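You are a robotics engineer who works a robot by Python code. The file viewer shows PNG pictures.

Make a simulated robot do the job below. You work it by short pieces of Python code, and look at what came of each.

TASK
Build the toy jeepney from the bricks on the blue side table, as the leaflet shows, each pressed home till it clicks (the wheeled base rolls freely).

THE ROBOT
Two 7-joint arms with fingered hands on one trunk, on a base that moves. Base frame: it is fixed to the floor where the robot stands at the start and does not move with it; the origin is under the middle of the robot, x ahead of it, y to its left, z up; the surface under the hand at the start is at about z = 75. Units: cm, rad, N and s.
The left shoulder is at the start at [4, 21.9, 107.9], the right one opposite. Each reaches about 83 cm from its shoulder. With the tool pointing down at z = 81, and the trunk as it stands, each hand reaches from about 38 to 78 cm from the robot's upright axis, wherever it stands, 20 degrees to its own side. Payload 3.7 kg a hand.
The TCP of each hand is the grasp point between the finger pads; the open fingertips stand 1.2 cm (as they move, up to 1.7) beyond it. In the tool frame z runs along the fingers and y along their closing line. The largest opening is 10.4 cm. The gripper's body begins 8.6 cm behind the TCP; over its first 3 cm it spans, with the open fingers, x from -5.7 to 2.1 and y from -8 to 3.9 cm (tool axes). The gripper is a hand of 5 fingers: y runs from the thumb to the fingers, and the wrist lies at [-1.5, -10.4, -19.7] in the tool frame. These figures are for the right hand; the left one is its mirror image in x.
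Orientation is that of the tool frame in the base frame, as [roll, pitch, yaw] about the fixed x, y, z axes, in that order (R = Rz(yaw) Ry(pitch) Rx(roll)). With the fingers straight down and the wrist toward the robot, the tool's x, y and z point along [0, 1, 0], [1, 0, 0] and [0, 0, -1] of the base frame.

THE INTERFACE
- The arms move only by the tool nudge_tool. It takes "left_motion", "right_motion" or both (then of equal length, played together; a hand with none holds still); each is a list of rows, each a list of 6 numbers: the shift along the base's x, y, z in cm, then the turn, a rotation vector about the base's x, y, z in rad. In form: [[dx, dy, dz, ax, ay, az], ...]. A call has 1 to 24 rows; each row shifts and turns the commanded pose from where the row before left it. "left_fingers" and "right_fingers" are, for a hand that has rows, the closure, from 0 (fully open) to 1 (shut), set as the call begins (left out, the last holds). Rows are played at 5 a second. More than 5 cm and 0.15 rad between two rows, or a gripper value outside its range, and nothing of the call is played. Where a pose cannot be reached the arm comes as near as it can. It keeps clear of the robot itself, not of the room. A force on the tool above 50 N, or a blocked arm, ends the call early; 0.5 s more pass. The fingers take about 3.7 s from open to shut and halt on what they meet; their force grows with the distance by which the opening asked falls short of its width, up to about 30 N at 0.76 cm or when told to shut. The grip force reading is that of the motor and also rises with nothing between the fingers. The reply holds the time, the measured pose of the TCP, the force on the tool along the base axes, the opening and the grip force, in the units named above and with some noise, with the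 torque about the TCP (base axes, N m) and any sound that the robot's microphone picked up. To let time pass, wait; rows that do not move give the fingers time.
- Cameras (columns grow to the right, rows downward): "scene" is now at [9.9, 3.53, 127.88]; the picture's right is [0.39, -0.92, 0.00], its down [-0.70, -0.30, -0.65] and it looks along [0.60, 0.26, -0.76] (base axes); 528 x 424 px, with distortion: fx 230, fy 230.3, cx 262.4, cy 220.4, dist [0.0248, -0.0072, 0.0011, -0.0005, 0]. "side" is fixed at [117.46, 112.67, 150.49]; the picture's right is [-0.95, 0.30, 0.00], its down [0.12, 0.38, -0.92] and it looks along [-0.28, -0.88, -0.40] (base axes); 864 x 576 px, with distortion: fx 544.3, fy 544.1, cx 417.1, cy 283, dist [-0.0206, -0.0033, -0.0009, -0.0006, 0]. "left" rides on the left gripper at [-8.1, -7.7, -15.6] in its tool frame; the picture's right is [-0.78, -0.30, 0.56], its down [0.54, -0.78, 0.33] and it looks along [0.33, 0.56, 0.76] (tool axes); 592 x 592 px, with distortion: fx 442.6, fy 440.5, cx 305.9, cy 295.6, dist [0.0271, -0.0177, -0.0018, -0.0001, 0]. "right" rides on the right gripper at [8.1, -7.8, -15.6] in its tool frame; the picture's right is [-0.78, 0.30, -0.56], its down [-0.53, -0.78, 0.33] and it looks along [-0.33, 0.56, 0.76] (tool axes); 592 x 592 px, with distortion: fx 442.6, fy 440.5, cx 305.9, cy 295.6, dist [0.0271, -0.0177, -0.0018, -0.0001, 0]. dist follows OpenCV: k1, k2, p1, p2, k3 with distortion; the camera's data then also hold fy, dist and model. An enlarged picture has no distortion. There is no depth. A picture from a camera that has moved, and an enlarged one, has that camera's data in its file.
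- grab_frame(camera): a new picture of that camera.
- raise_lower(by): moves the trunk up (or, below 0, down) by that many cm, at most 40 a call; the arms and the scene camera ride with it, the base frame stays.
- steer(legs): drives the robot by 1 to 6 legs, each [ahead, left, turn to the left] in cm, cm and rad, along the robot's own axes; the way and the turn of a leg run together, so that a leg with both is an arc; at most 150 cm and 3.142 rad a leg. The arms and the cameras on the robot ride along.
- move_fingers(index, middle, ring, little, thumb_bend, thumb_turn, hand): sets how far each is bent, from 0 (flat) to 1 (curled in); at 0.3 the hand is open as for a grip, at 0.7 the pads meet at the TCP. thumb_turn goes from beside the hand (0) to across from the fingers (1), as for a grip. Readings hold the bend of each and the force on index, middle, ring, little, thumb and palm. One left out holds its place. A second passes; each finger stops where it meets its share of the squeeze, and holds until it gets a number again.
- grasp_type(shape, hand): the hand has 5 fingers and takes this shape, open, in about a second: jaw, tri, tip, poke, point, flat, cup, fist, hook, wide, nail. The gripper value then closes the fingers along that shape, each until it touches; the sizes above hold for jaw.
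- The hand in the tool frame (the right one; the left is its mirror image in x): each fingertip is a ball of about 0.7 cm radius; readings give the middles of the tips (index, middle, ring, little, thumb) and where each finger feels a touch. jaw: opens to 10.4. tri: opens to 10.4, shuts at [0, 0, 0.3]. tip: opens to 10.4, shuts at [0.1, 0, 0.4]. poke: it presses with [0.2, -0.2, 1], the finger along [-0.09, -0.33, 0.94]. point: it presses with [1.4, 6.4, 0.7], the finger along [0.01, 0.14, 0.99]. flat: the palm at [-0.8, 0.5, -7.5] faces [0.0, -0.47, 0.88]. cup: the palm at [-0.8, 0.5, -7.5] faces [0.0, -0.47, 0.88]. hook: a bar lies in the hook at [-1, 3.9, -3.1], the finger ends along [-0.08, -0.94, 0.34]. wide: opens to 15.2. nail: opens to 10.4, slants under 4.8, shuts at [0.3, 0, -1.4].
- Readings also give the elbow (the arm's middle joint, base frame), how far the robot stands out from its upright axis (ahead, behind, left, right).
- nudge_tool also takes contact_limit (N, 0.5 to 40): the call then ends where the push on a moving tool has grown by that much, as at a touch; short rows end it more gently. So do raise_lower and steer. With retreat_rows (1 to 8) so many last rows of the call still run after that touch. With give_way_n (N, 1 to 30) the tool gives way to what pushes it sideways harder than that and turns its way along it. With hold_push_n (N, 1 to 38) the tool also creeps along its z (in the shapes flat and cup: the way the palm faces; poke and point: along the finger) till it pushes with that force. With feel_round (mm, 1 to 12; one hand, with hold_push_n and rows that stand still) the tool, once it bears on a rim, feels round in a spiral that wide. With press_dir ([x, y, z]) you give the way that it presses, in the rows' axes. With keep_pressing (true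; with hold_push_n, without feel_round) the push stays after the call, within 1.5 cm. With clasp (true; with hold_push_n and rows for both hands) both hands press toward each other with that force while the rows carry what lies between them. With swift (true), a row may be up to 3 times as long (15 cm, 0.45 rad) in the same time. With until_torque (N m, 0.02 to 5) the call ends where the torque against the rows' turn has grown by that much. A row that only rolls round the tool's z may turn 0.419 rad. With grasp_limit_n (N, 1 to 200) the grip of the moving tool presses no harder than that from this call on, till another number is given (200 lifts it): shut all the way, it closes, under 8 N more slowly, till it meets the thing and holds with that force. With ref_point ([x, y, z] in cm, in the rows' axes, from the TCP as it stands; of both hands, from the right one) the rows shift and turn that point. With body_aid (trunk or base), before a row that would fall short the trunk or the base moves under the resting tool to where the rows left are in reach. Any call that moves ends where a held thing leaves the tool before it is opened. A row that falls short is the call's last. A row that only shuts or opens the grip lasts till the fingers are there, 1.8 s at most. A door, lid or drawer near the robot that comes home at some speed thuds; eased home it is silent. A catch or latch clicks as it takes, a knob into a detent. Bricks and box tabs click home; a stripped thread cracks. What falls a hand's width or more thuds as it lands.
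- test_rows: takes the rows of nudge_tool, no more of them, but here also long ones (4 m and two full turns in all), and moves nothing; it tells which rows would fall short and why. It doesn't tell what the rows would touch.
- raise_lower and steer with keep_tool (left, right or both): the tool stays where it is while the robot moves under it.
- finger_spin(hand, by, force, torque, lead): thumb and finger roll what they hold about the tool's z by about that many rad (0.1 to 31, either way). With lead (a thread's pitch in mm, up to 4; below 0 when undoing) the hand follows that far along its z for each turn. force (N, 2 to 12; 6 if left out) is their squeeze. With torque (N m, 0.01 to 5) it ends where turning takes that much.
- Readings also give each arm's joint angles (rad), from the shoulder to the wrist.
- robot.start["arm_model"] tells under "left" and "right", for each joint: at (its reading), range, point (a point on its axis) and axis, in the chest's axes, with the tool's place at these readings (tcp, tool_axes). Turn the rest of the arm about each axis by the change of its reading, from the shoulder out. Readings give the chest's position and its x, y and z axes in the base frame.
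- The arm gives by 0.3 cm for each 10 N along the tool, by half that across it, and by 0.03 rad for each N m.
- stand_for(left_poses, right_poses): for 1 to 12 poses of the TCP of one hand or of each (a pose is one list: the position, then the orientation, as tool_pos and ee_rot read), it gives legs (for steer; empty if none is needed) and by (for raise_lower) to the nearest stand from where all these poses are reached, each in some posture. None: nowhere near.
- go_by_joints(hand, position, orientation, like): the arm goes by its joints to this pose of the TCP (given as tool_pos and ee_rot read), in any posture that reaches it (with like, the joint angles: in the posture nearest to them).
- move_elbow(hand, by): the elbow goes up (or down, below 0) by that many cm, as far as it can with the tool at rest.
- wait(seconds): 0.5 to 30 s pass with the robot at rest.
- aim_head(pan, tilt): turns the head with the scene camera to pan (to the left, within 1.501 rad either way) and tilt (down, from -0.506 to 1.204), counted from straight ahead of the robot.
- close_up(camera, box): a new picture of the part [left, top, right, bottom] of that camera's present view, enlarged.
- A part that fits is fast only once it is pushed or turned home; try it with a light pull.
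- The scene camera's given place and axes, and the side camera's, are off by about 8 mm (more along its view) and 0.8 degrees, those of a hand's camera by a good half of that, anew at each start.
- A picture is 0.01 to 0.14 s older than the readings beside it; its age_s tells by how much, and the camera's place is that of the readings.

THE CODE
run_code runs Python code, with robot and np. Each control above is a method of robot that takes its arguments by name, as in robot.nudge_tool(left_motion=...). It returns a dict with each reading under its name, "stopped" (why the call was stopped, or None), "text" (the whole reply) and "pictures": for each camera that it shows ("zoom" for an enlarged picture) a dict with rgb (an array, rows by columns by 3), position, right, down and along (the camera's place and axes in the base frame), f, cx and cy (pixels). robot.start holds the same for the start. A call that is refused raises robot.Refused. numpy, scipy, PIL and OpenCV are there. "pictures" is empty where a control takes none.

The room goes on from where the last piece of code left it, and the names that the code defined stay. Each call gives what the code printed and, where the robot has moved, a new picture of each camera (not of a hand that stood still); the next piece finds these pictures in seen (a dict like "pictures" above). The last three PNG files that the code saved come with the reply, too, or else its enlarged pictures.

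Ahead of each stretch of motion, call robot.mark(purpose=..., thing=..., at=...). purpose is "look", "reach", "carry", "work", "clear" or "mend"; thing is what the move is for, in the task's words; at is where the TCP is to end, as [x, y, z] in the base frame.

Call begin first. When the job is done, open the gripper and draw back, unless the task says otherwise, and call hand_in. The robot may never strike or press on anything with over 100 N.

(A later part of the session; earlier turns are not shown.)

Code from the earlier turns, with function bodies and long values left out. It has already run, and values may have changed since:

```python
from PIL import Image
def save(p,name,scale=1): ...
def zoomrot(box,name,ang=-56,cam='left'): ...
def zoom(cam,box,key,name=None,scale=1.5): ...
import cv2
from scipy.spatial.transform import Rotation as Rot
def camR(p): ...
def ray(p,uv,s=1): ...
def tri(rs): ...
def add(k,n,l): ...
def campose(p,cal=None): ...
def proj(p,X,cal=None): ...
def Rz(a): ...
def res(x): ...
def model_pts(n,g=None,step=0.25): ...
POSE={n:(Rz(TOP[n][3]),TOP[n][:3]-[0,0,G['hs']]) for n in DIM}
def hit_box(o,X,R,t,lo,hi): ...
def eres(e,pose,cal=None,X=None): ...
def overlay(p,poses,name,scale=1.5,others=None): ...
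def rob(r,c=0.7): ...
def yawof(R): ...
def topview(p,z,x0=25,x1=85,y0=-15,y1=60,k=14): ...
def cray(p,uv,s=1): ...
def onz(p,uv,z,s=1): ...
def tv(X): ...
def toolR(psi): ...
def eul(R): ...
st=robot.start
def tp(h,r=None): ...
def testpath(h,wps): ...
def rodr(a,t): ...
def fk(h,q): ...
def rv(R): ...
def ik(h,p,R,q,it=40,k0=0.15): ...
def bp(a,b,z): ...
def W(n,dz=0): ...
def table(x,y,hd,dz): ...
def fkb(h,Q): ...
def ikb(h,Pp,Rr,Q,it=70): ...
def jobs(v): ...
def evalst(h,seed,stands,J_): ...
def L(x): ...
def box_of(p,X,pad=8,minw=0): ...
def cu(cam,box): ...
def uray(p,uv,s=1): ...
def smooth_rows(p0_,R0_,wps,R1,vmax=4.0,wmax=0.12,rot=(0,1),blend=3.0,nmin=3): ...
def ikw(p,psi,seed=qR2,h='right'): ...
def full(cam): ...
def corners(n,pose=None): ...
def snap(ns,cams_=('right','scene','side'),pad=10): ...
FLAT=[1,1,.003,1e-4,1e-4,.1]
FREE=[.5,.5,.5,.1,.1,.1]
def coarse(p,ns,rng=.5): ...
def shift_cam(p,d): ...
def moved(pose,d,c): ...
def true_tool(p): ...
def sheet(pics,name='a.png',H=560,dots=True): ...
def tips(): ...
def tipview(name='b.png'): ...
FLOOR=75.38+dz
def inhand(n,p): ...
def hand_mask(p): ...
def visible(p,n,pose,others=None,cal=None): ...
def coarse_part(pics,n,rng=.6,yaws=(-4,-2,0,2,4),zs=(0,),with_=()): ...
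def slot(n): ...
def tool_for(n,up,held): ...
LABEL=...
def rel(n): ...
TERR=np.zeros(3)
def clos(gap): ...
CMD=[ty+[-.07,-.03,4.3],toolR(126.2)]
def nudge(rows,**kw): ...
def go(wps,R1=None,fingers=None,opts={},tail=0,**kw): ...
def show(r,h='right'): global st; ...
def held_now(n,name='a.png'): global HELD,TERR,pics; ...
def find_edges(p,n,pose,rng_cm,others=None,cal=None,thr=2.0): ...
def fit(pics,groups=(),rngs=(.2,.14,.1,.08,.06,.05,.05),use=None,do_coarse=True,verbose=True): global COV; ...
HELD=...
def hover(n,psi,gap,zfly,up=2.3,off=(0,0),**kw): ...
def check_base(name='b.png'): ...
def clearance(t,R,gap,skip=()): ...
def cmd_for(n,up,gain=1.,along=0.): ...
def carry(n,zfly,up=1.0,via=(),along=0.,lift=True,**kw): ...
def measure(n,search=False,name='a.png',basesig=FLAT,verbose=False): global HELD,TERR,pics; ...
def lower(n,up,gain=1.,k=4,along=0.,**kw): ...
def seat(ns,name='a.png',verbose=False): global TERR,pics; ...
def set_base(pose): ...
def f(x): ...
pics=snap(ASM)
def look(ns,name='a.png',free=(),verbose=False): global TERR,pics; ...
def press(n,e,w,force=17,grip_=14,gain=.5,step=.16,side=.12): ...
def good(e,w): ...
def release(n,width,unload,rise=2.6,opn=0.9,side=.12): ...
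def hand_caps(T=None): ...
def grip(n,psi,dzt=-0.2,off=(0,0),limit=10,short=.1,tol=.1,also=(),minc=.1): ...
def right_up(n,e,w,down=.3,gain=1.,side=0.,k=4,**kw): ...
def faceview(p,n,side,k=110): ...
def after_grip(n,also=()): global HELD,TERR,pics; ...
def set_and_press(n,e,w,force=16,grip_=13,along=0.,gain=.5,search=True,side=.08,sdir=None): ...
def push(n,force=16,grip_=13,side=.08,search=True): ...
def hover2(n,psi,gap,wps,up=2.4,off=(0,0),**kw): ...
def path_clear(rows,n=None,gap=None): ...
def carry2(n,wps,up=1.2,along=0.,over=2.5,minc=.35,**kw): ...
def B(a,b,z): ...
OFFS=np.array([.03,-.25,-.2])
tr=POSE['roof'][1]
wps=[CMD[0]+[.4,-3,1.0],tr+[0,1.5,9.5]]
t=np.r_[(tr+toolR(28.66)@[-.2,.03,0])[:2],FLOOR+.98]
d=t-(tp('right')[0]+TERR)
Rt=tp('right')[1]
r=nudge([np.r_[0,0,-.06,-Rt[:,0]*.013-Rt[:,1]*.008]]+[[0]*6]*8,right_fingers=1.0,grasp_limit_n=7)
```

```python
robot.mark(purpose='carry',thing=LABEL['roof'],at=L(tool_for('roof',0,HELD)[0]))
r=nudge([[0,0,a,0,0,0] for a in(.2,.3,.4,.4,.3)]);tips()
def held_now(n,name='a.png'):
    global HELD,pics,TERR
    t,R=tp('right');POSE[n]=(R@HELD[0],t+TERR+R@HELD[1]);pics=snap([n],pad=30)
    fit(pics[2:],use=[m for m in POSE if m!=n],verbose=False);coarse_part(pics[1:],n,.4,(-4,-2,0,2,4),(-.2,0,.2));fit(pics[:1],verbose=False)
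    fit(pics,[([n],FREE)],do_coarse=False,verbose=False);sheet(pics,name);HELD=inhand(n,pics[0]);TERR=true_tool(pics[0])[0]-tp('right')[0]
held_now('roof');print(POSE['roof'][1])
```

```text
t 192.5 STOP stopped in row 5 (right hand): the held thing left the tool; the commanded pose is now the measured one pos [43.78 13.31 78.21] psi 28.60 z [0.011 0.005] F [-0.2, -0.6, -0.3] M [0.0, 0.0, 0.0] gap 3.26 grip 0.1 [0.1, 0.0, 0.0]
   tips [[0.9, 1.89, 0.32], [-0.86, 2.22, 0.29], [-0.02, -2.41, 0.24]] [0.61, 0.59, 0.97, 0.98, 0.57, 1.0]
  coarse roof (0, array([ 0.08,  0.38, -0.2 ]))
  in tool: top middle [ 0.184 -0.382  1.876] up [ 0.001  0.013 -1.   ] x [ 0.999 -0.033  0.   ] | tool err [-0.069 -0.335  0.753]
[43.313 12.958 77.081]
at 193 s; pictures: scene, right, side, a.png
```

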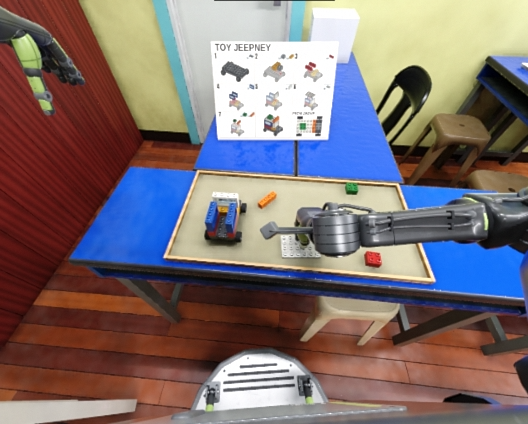

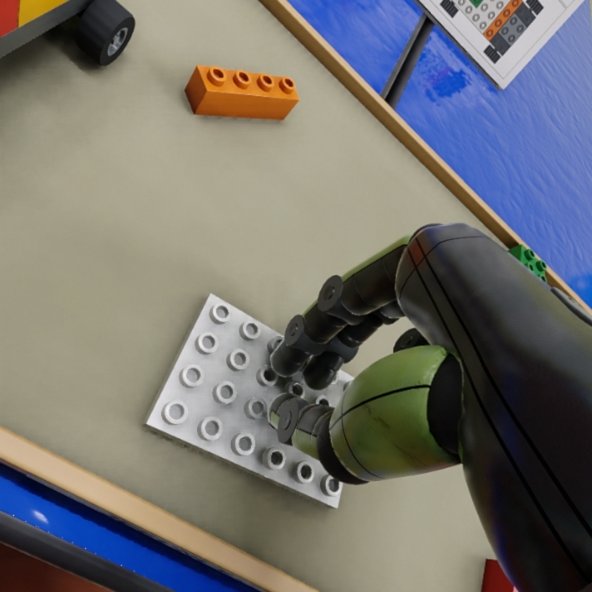

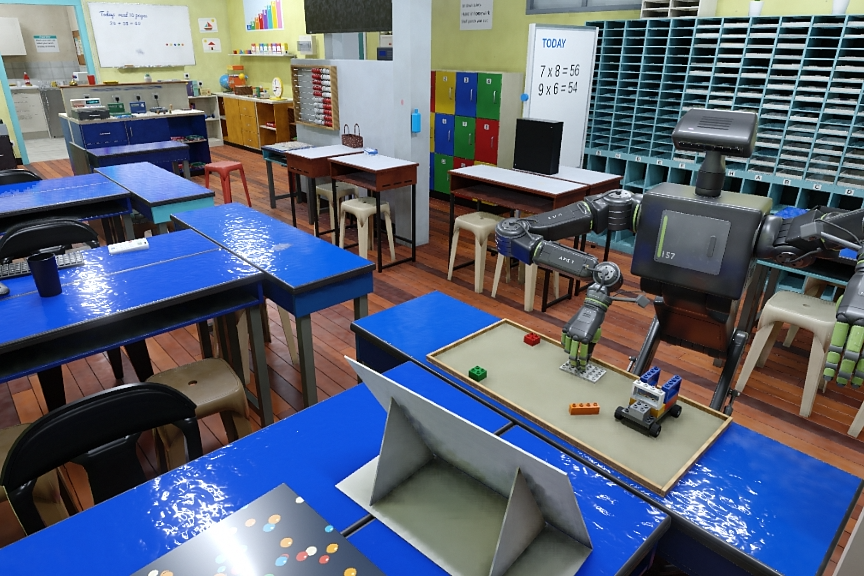

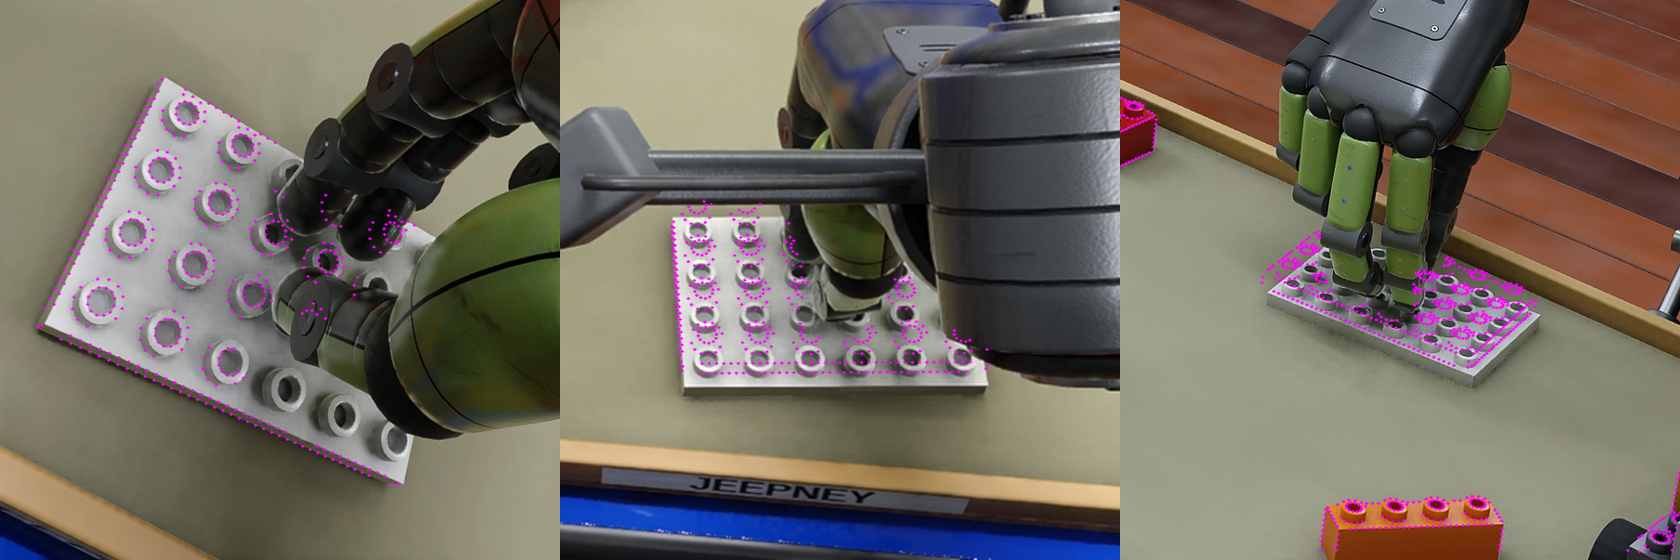

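```python
POSE['roof']=(Rz(np.radians(120.4)),np.array([43.3,13.3,FLOOR+.64]))
def find_flat(n,rng=.7):
    global pics,TERR
    pics=snap([n],pad=24);coarse_part(pics[1:],n,rng,(-6,-4,-2,0,2,4,6));fit(pics[2:],[([n],FLAT)],verbose=False);fit(pics,[([n],FLAT)],verbose=False);sheet(pics)
    TERR=true_tool(pics[0])[0]-tp('right')[0];print(' ',n,POSE[n][1],yawof(POSE[n][0]),'tool err',TERR)
find_flat('roof')
robot.mark(purpose='mend',thing='white roof plate, new grip',at=L(POSE['roof'][1]))
r=nudge([[0,0,.5,0,0,0]]*2,right_fingers=clos(5))
r=robot.grasp_type(shape='nail',hand='right');show(r);print(r['right_fingertips'],r['right_bend'])
r=nudge([[0]*6],right_fingers=clos(7.0));print(r['right_fingertips'],r['right_bend'])
t,R=tp('right');T=np.array(st['right_fingertips'])@R.T+t;f=full('right');ims=[]
for i in(0,4):
    u=proj(f,T[i])[0];p=cu('right',[int(u[0]-55),int(u[1]-55),int(u[0]+55),int(u[1]+55)]);ims.append((255*(p['rgb']/255.)**.55).astype(np.uint8))
p=cu('side',box_of(full('side'),T[[0,4]],4));ims.append(cv2.resize((255*(p['rgb'][130:430,282:582]/255.)**.6).astype(np.uint8),(592,592),interpolation=cv2.INTER_CUBIC))
Image.fromarray(np.concatenate(ims,1)).save('b.png')
```

```text
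coarse roof (0, array([-0.1 , -0.04,  0.  ]))
  roof [43.193 13.249 76.3  ] 120.43905294731316 tool err [-0.186 -0.049 -0.011]
t 194.3  pos [43.69 13.35 79.17] psi 28.60 z [0.011 0.005] F [0.1, -0.3, -0.2] M [0.01, 0.0, -0.03] gap 4.74 grip 0.0 [0.0, 0.0, 0.1]
    measured - commanded [-0.09  0.04 -0.04] [0. 0. 0.]
t 195.2  pos [43.71 13.35 79.16] psi 28.60 z [0.011 0.005] F [0.2, -0.8, 0.2] M [0.05, 0.0, -0.01] gap 9.06 grip 0.1 [0.0, 0.0, 0.1]
[[0.15, 5.77, 0.27], [-0.84, -0.41, -4.37], [-2.46, -0.76, -5.52], [-3.56, -0.9, -6.23], [0.05, -5.91, 0.07]] [0.31, 0.9, 0.95, 0.96, 0.36, 0.98]
t 196.7  pos [43.71 13.36 79.16] psi 28.60 z [0.011 0.005] F [-0.21, -0.07, 0.03] M [0.0, 0.05, 0.0] gap 7.04 grip 0.0 [0.0, 0.0, 0.1]
    measured - commanded [-0.07  0.05 -0.05] [0. 0. 0.]
[[0.0, 4.17, 0.18], [-0.89, -0.39, -4.68], [-2.46, -0.76, -5.52], [-3.56, -0.9, -6.23], [-0.09, -4.29, 0.19]] [0.43, 0.93, 0.95, 0.96, 0.43, 1.0]
at 197 s; pictures: scene, right, side, a.png, b.png
```

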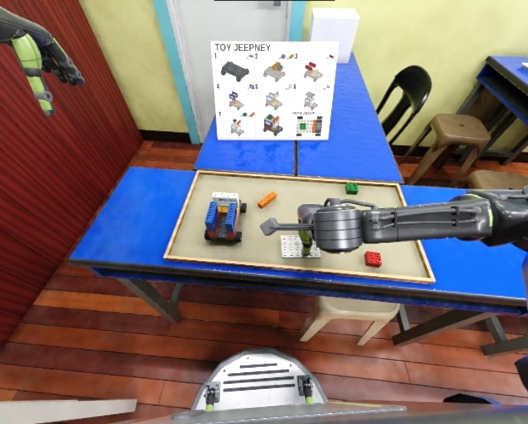

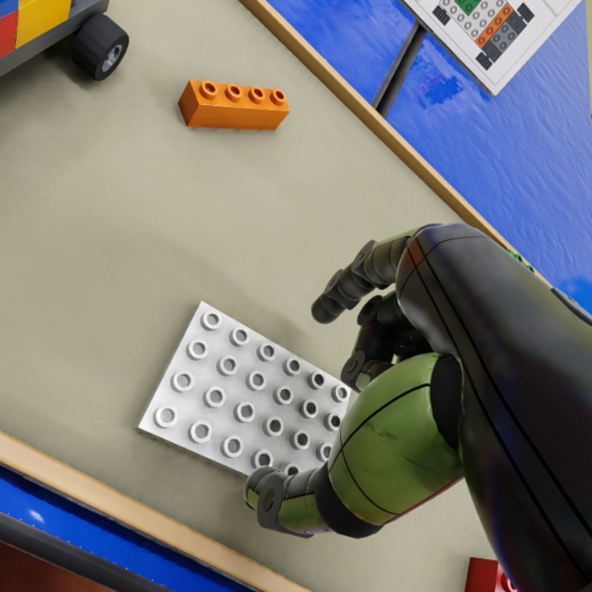

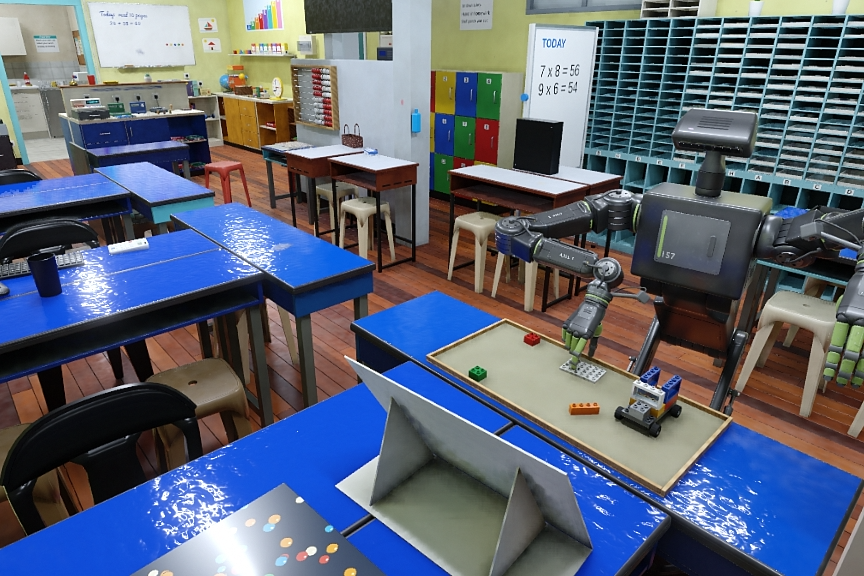

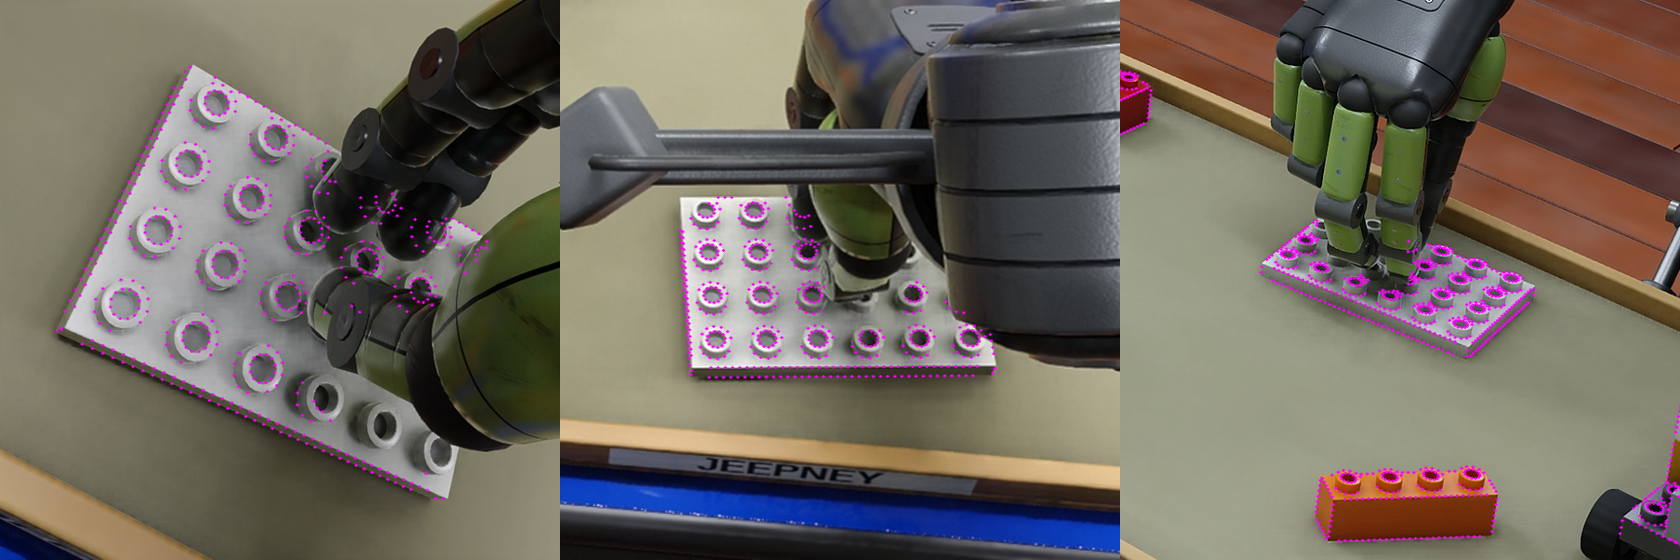

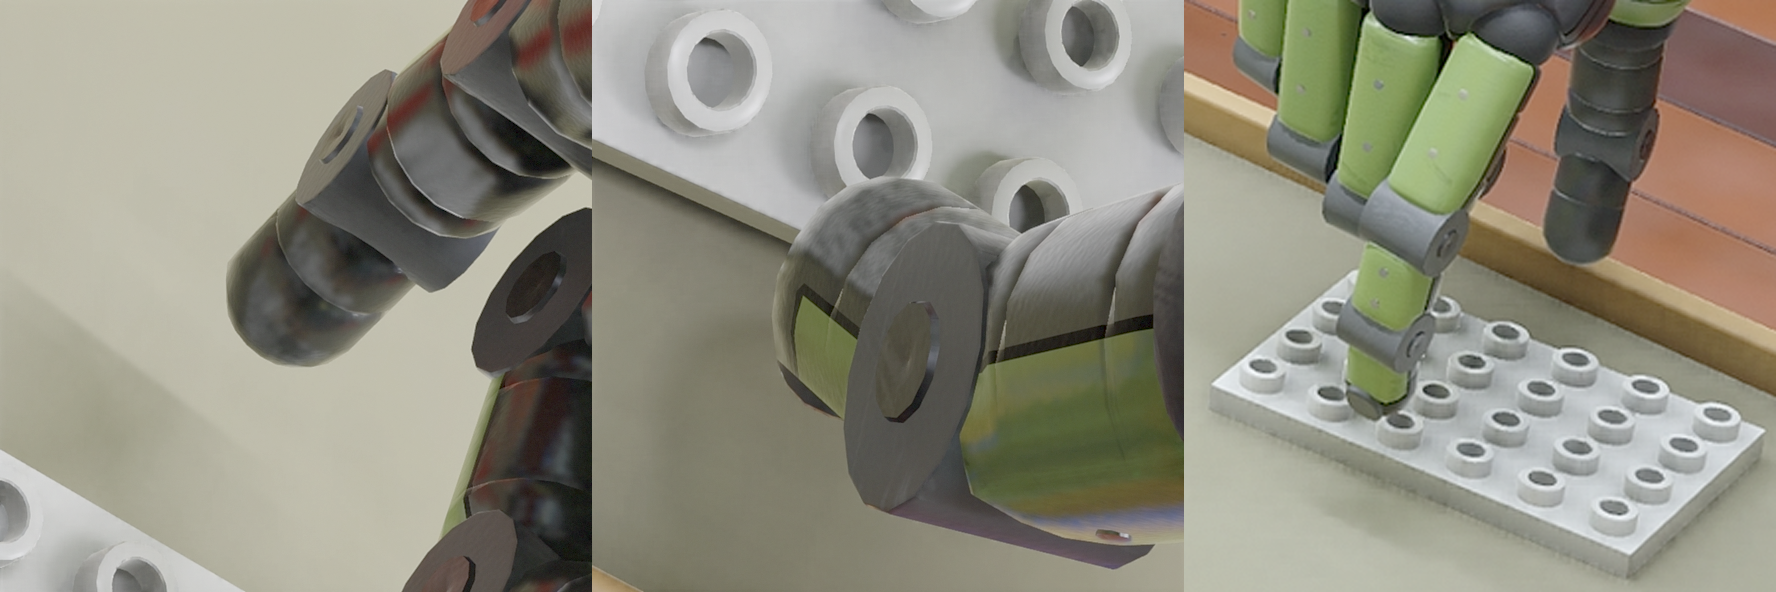

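```python
import inspect
look(['roof']);print(POSE['roof'],TERR);tipview()
```

```text
  tool err [-0.068 -0.076 -0.027] [-0.001  0.001  0.002] true - commanded [-0.138 -0.026 -0.077]
(array([[-0.507, -0.862,  0.   ],
       [ 0.862, -0.507,  0.   ],
       [-0.   ,  0.   ,  1.   ]]), array([43.193, 13.249, 76.3  ])) [-0.068 -0.076 -0.027]
at 197 s; pictures: a.png, b.png
```

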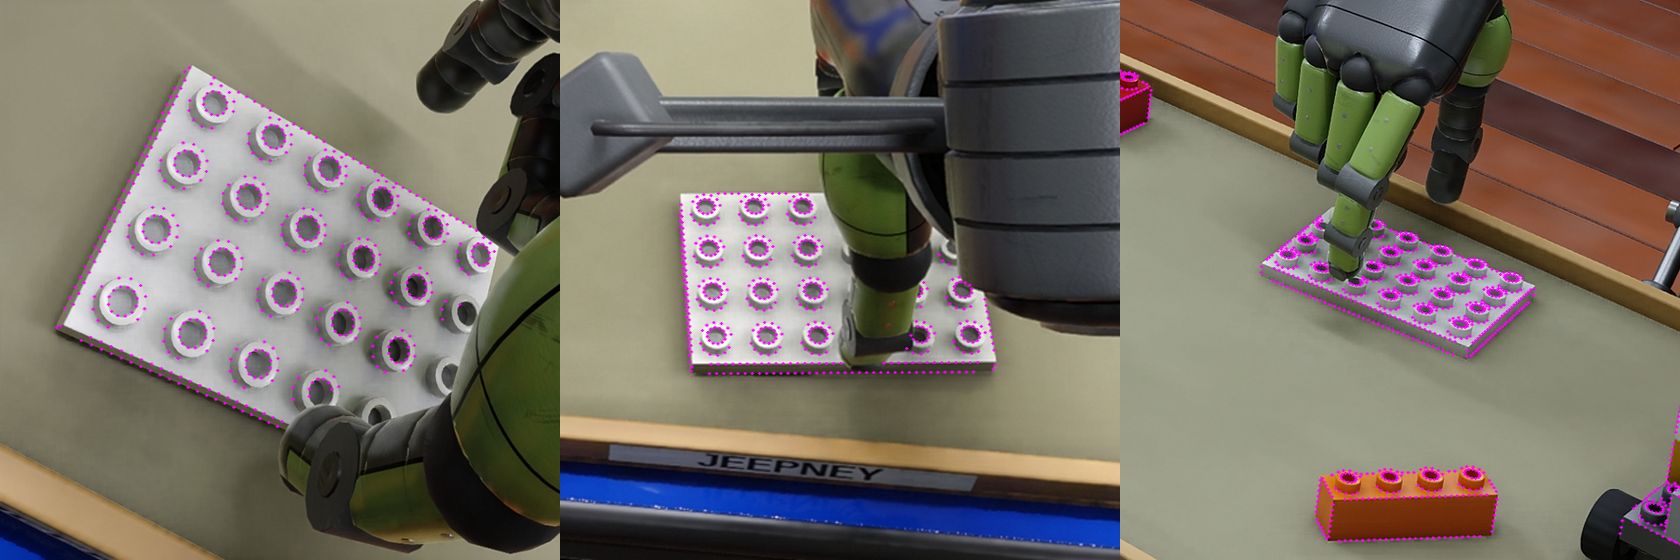

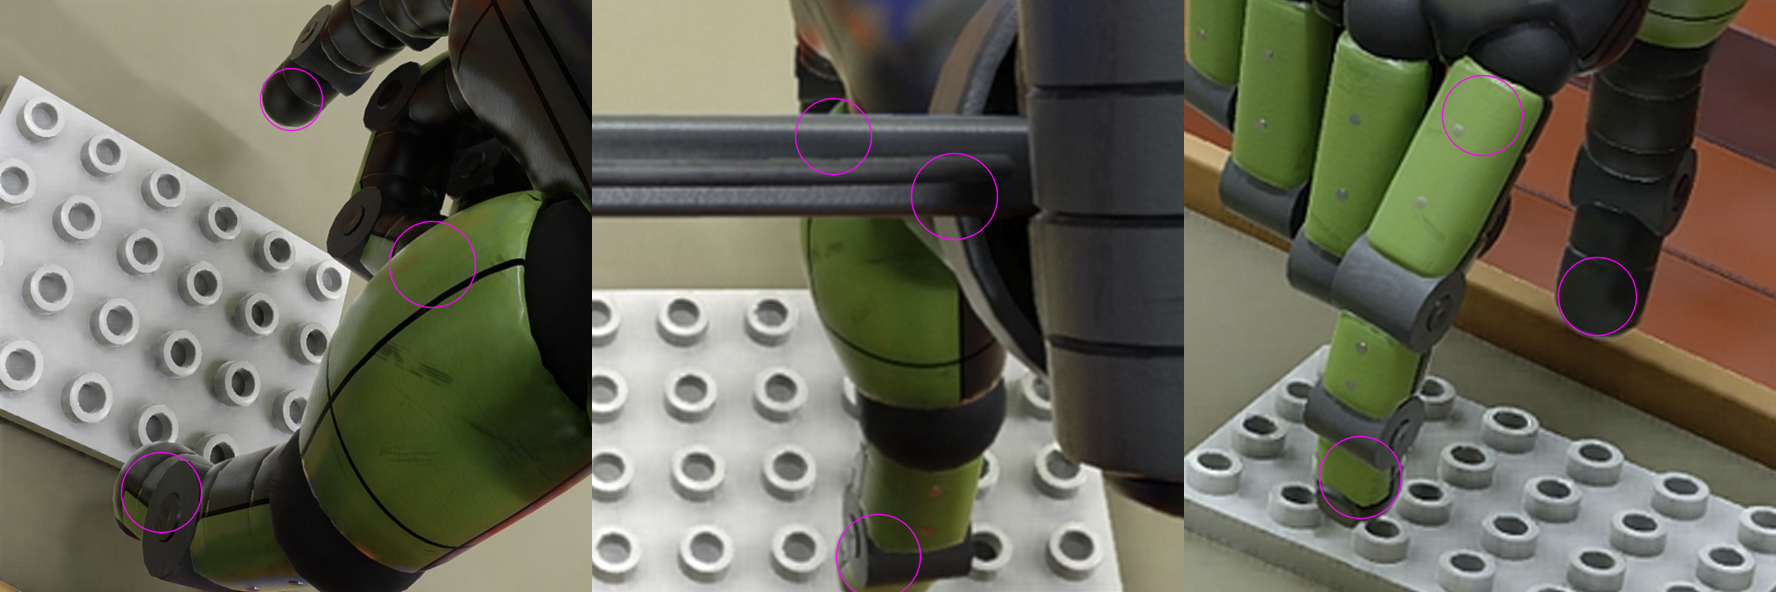

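```python
t,R=tp('right');T=np.array(st['right_fingertips'])[[0,4]]@R.T+t+TERR
ims=[]
for c,pad in (('right',50),('side',14)):
    f=full(c)
    for X in T:
        u=proj(f,X[None])[0];p=cu(c,[int(u[0]-pad),int(u[1]-pad),int(u[0]+pad),int(u[1]+pad)])
        im=np.asarray(p['rgb'],np.uint8);print(c,im.shape,p['f'])
        im=(255*(im/255.)**.5).astype(np.uint8)
        o,Rc=campose(p);uu=proj(p,X[None])[0];s=p['f']/((X-o)@Rc[:,2]);h=int(2*s)
        M=np.array([[300/h,0,300-uu[0]*300/h],[0,300/h,300-uu[1]*300/h]]);im=cv2.warpAffine(im,M,(600,600),flags=cv2.INTER_CUBIC)
        cv2.circle(im,(300,300),int(.7*s*300/h),(255,0,255),1,cv2.LINE_AA);ims.append(im)
Image.fromarray(np.concatenate([np.concatenate(ims[:2],1),np.concatenate(ims[2:],1)],0)).save('a.png')
save(full('left'),'b.png',1)
```

```text
right (592, 592, 3) 2609.0
right (592, 592, 3) 2624.2
side (576, 864, 3) 8110.2
side (576, 864, 3) 8110.2
at 197 s; pictures: a.png, b.png
```

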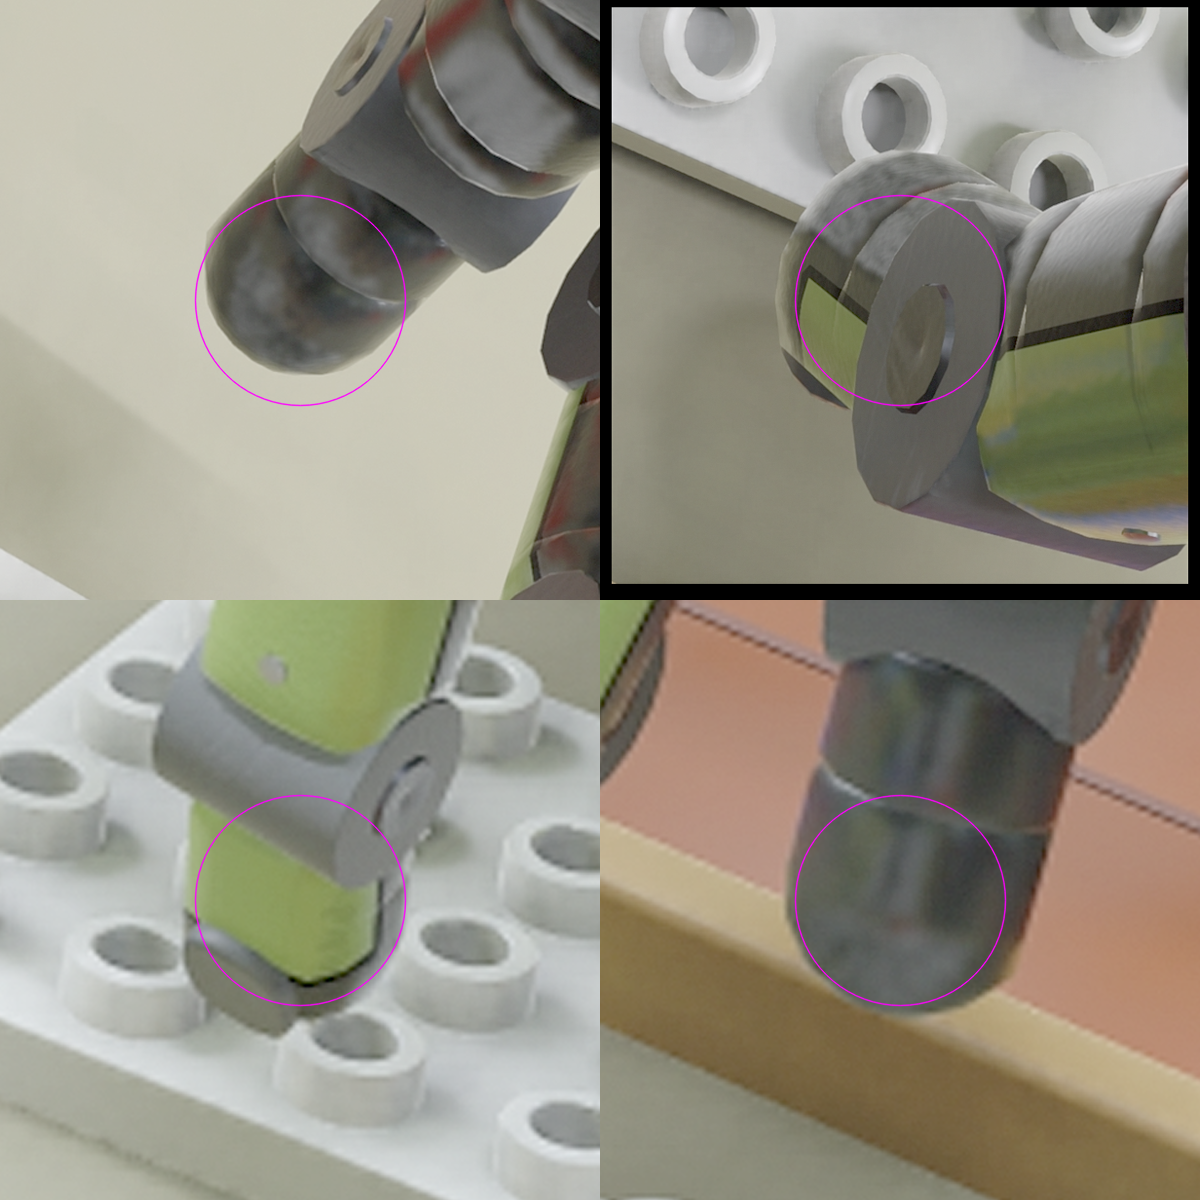

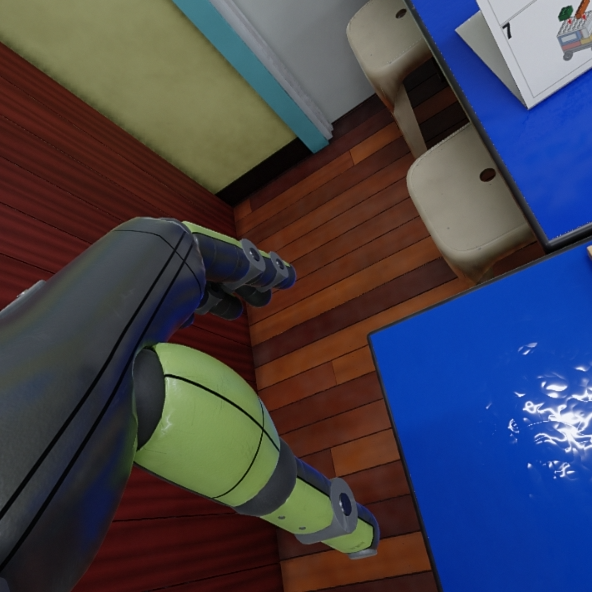

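```python
R1=toolR(30.44);R1=Rot.from_rotvec(R1[:,0]*0.004).as_matrix()@R1
print(R1[:,1])
T=np.array(st['right_fingertips'])[[0,4]];mid=T.mean(0)
t1=np.r_[POSE['roof'][1][:2],FLOOR+1.25]-R1@mid
robot.mark(purpose='mend',thing=LABEL['roof'],at=L(t1-[0,0,.3]))
tgt=CMD[0]+t1-(tp('right')[0]+TERR)
r=go([np.r_[tgt[:2],CMD[0][2]-1.0],tgt],R1,vmax=.6)
look(['roof']);print('left',t1-(tp('right')[0]+TERR));tips();tipview()
```

```text
[ 0.862  0.507 -0.004]
t 198.5  pos [43.25 13.4  77.19] psi 30.15 z [ 0.002 -0.005] F [-0.1, -0.1, -0.9] M [-0.01, 0.02, 0.01] gap 7.04 grip 0.1 [0.0, 0.0, 0.0]
    measured - commanded [-0.111  0.055  0.018] [-0.003 -0.005 -0.005]
  tool err [-0.003  0.021 -0.032] [0.001 0.    0.001] true - commanded [-0.114  0.076 -0.014]
left [-0.024 -0.102 -0.063]
   tips [[0.0, 4.17, 0.18], [-0.89, -0.39, -4.68], [0.0, -4.24, 0.21]] [0.43, 0.93, 0.95, 0.96, 0.44, 1.0]
at 198 s; pictures: scene, right, side, a.png, b.png
```

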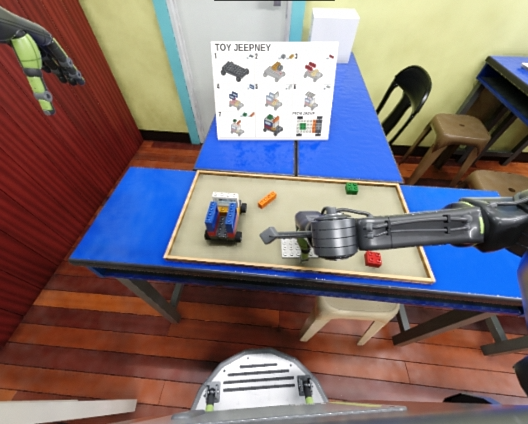

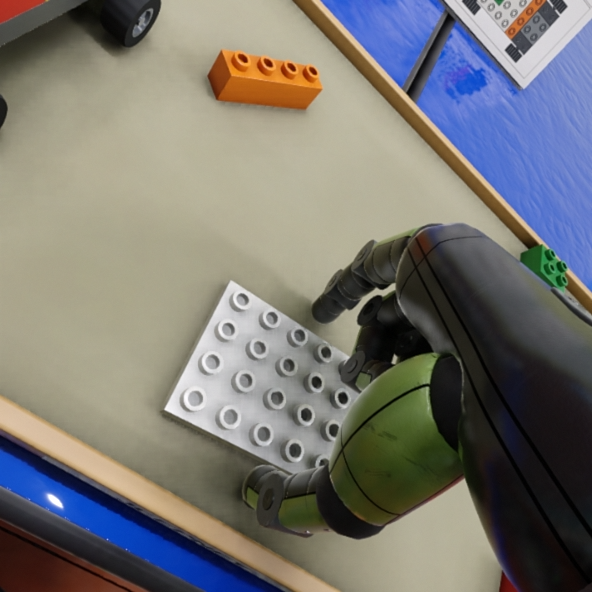

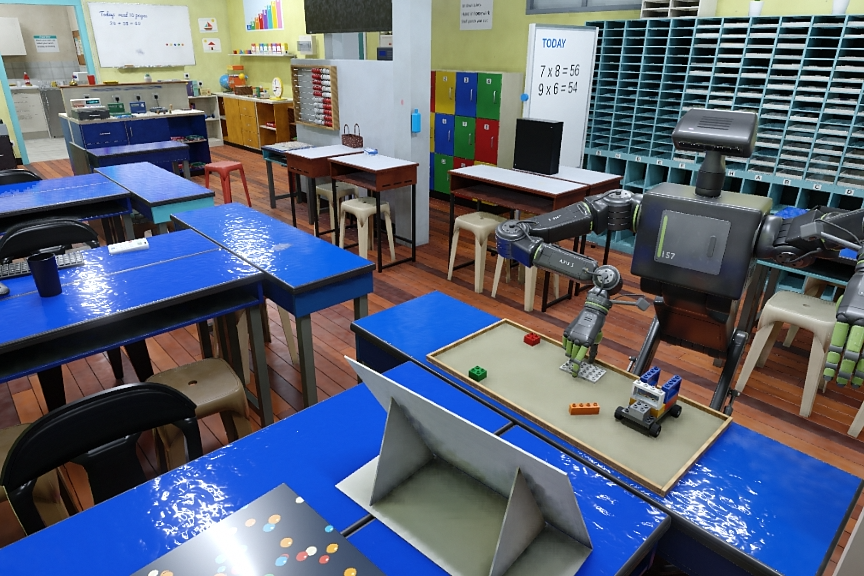

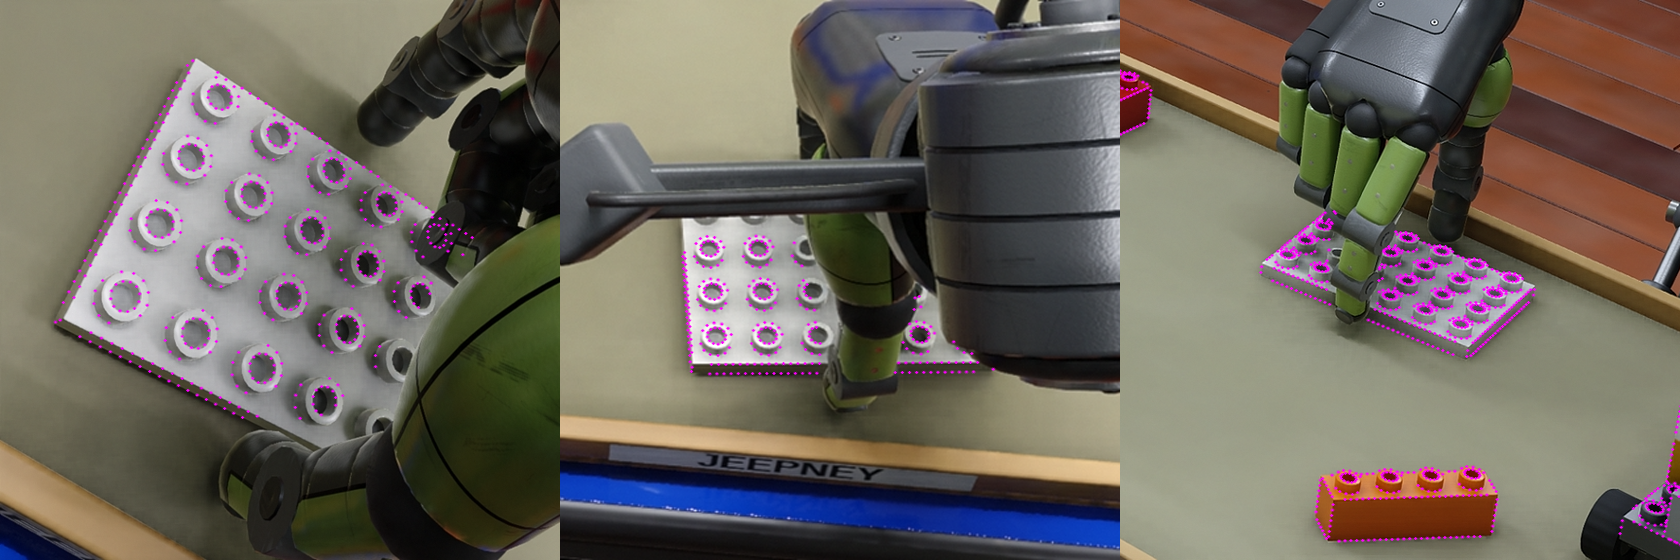

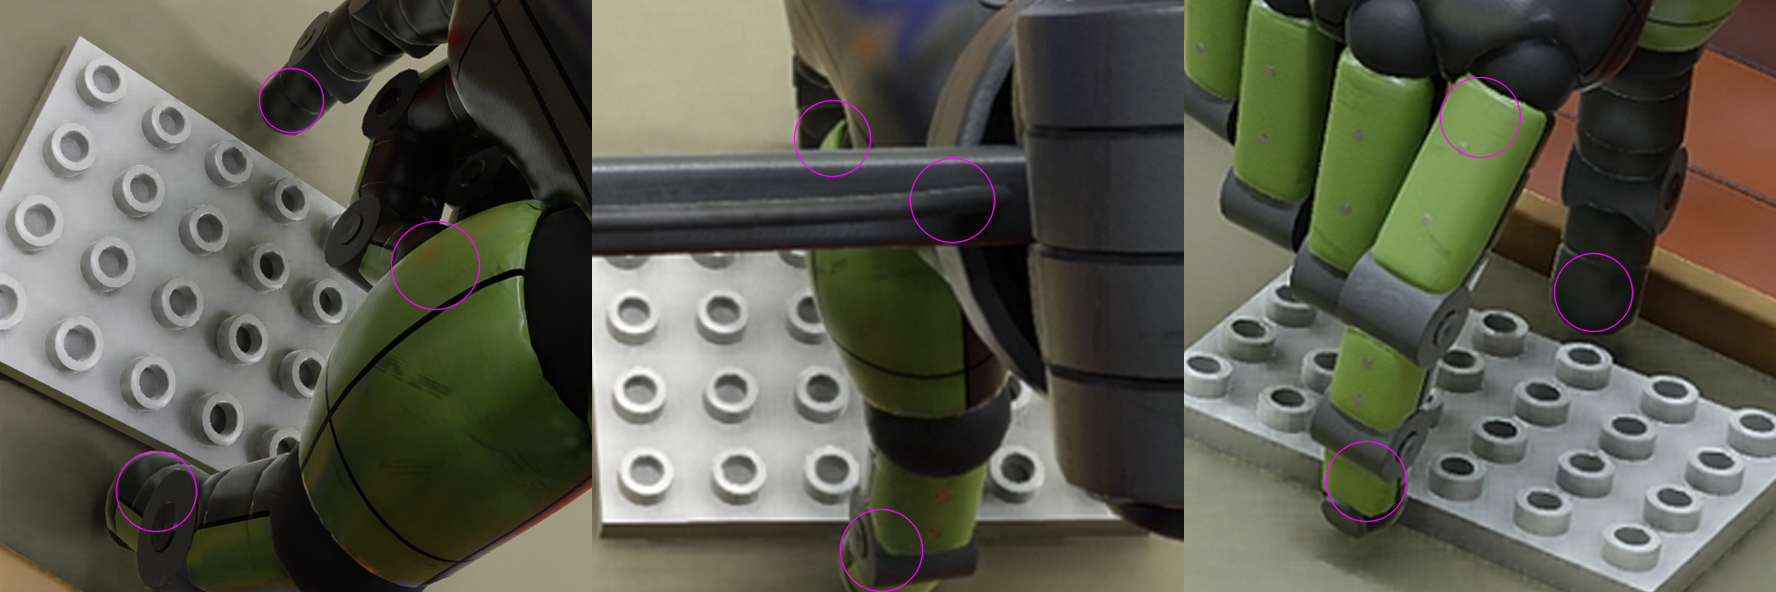

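```python
r=nudge([[0,-.04,-.1,0,0,0],[0,-.04,-.08,0,0,0]]+[[0]*6]*3,hold_push_n=3)
look(['roof']);tips();t,R=tp('right');print((np.array(st['right_fingertips'])[[0,4]]@R.T+t+TERR-POSE['roof'][1])@POSE['roof'][0]+[0,0,.64]);tipview();print(r['text'][-600:])
```

```text
t 199.9  pos [43.24 13.39 76.74] psi 30.61 z [ 0.001 -0.004] F [0.3, -0.19, 2.85] M [-0.01, -0.09, -0.09] gap 7.04 grip 0.0 [2.4, 0.0, 0.7]
    right_touch : [[0.22, 4.6, 1.06], None, None, None, [0.37, -4.69, 0.95]]
  tool err [-0.099  0.008 -0.109] [0.001 0.001 0.001] true - commanded [-0.099  0.008 -0.109]
   tips [[-0.07, 4.16, 0.19], [-0.89, -0.39, -4.68], [0.0, -4.24, 0.21]] [0.43, 0.93, 0.95, 0.96, 0.44, 1.0]
[[ 0.096 -4.19   0.774]
 [ 0.141  4.21   0.767]]
], [-2.46, -0.76, -5.52], [-3.56, -0.9, -6.23], [0.0, -4.24, 0.21]]
right_touch: [[0.22, 4.6, 1.06], -, -, -, [0.37, -4.69, 0.95]]
right_joint angles: [1.285, 0.744, -1.707, 2.26, 0.548, -1.496, 1.658]
right_elbow: [48.64, -19.01, 100.79]
right joints allow a turn about the tool's z of: [1.396, -1.222]
trunk travel left (down, up): [-31.6, 15.5]
robot x, y, heading: [2.63, 1.44, 0.575]
stands out: [66.9, 39.1, 50.9, 48.5]
chest position: [2.73, 1.39, 107.77]
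chest axes: [[0.8386, 0.5447, -0.0015], [-0.5447, 0.8386, -0.0006], [0.0009, 0.0014, 1.0]]
head pan, tilt: [-0.059, 0.92]
stops so far: 1
at 200 s; pictures: scene, right, side, a.png, b.png
```

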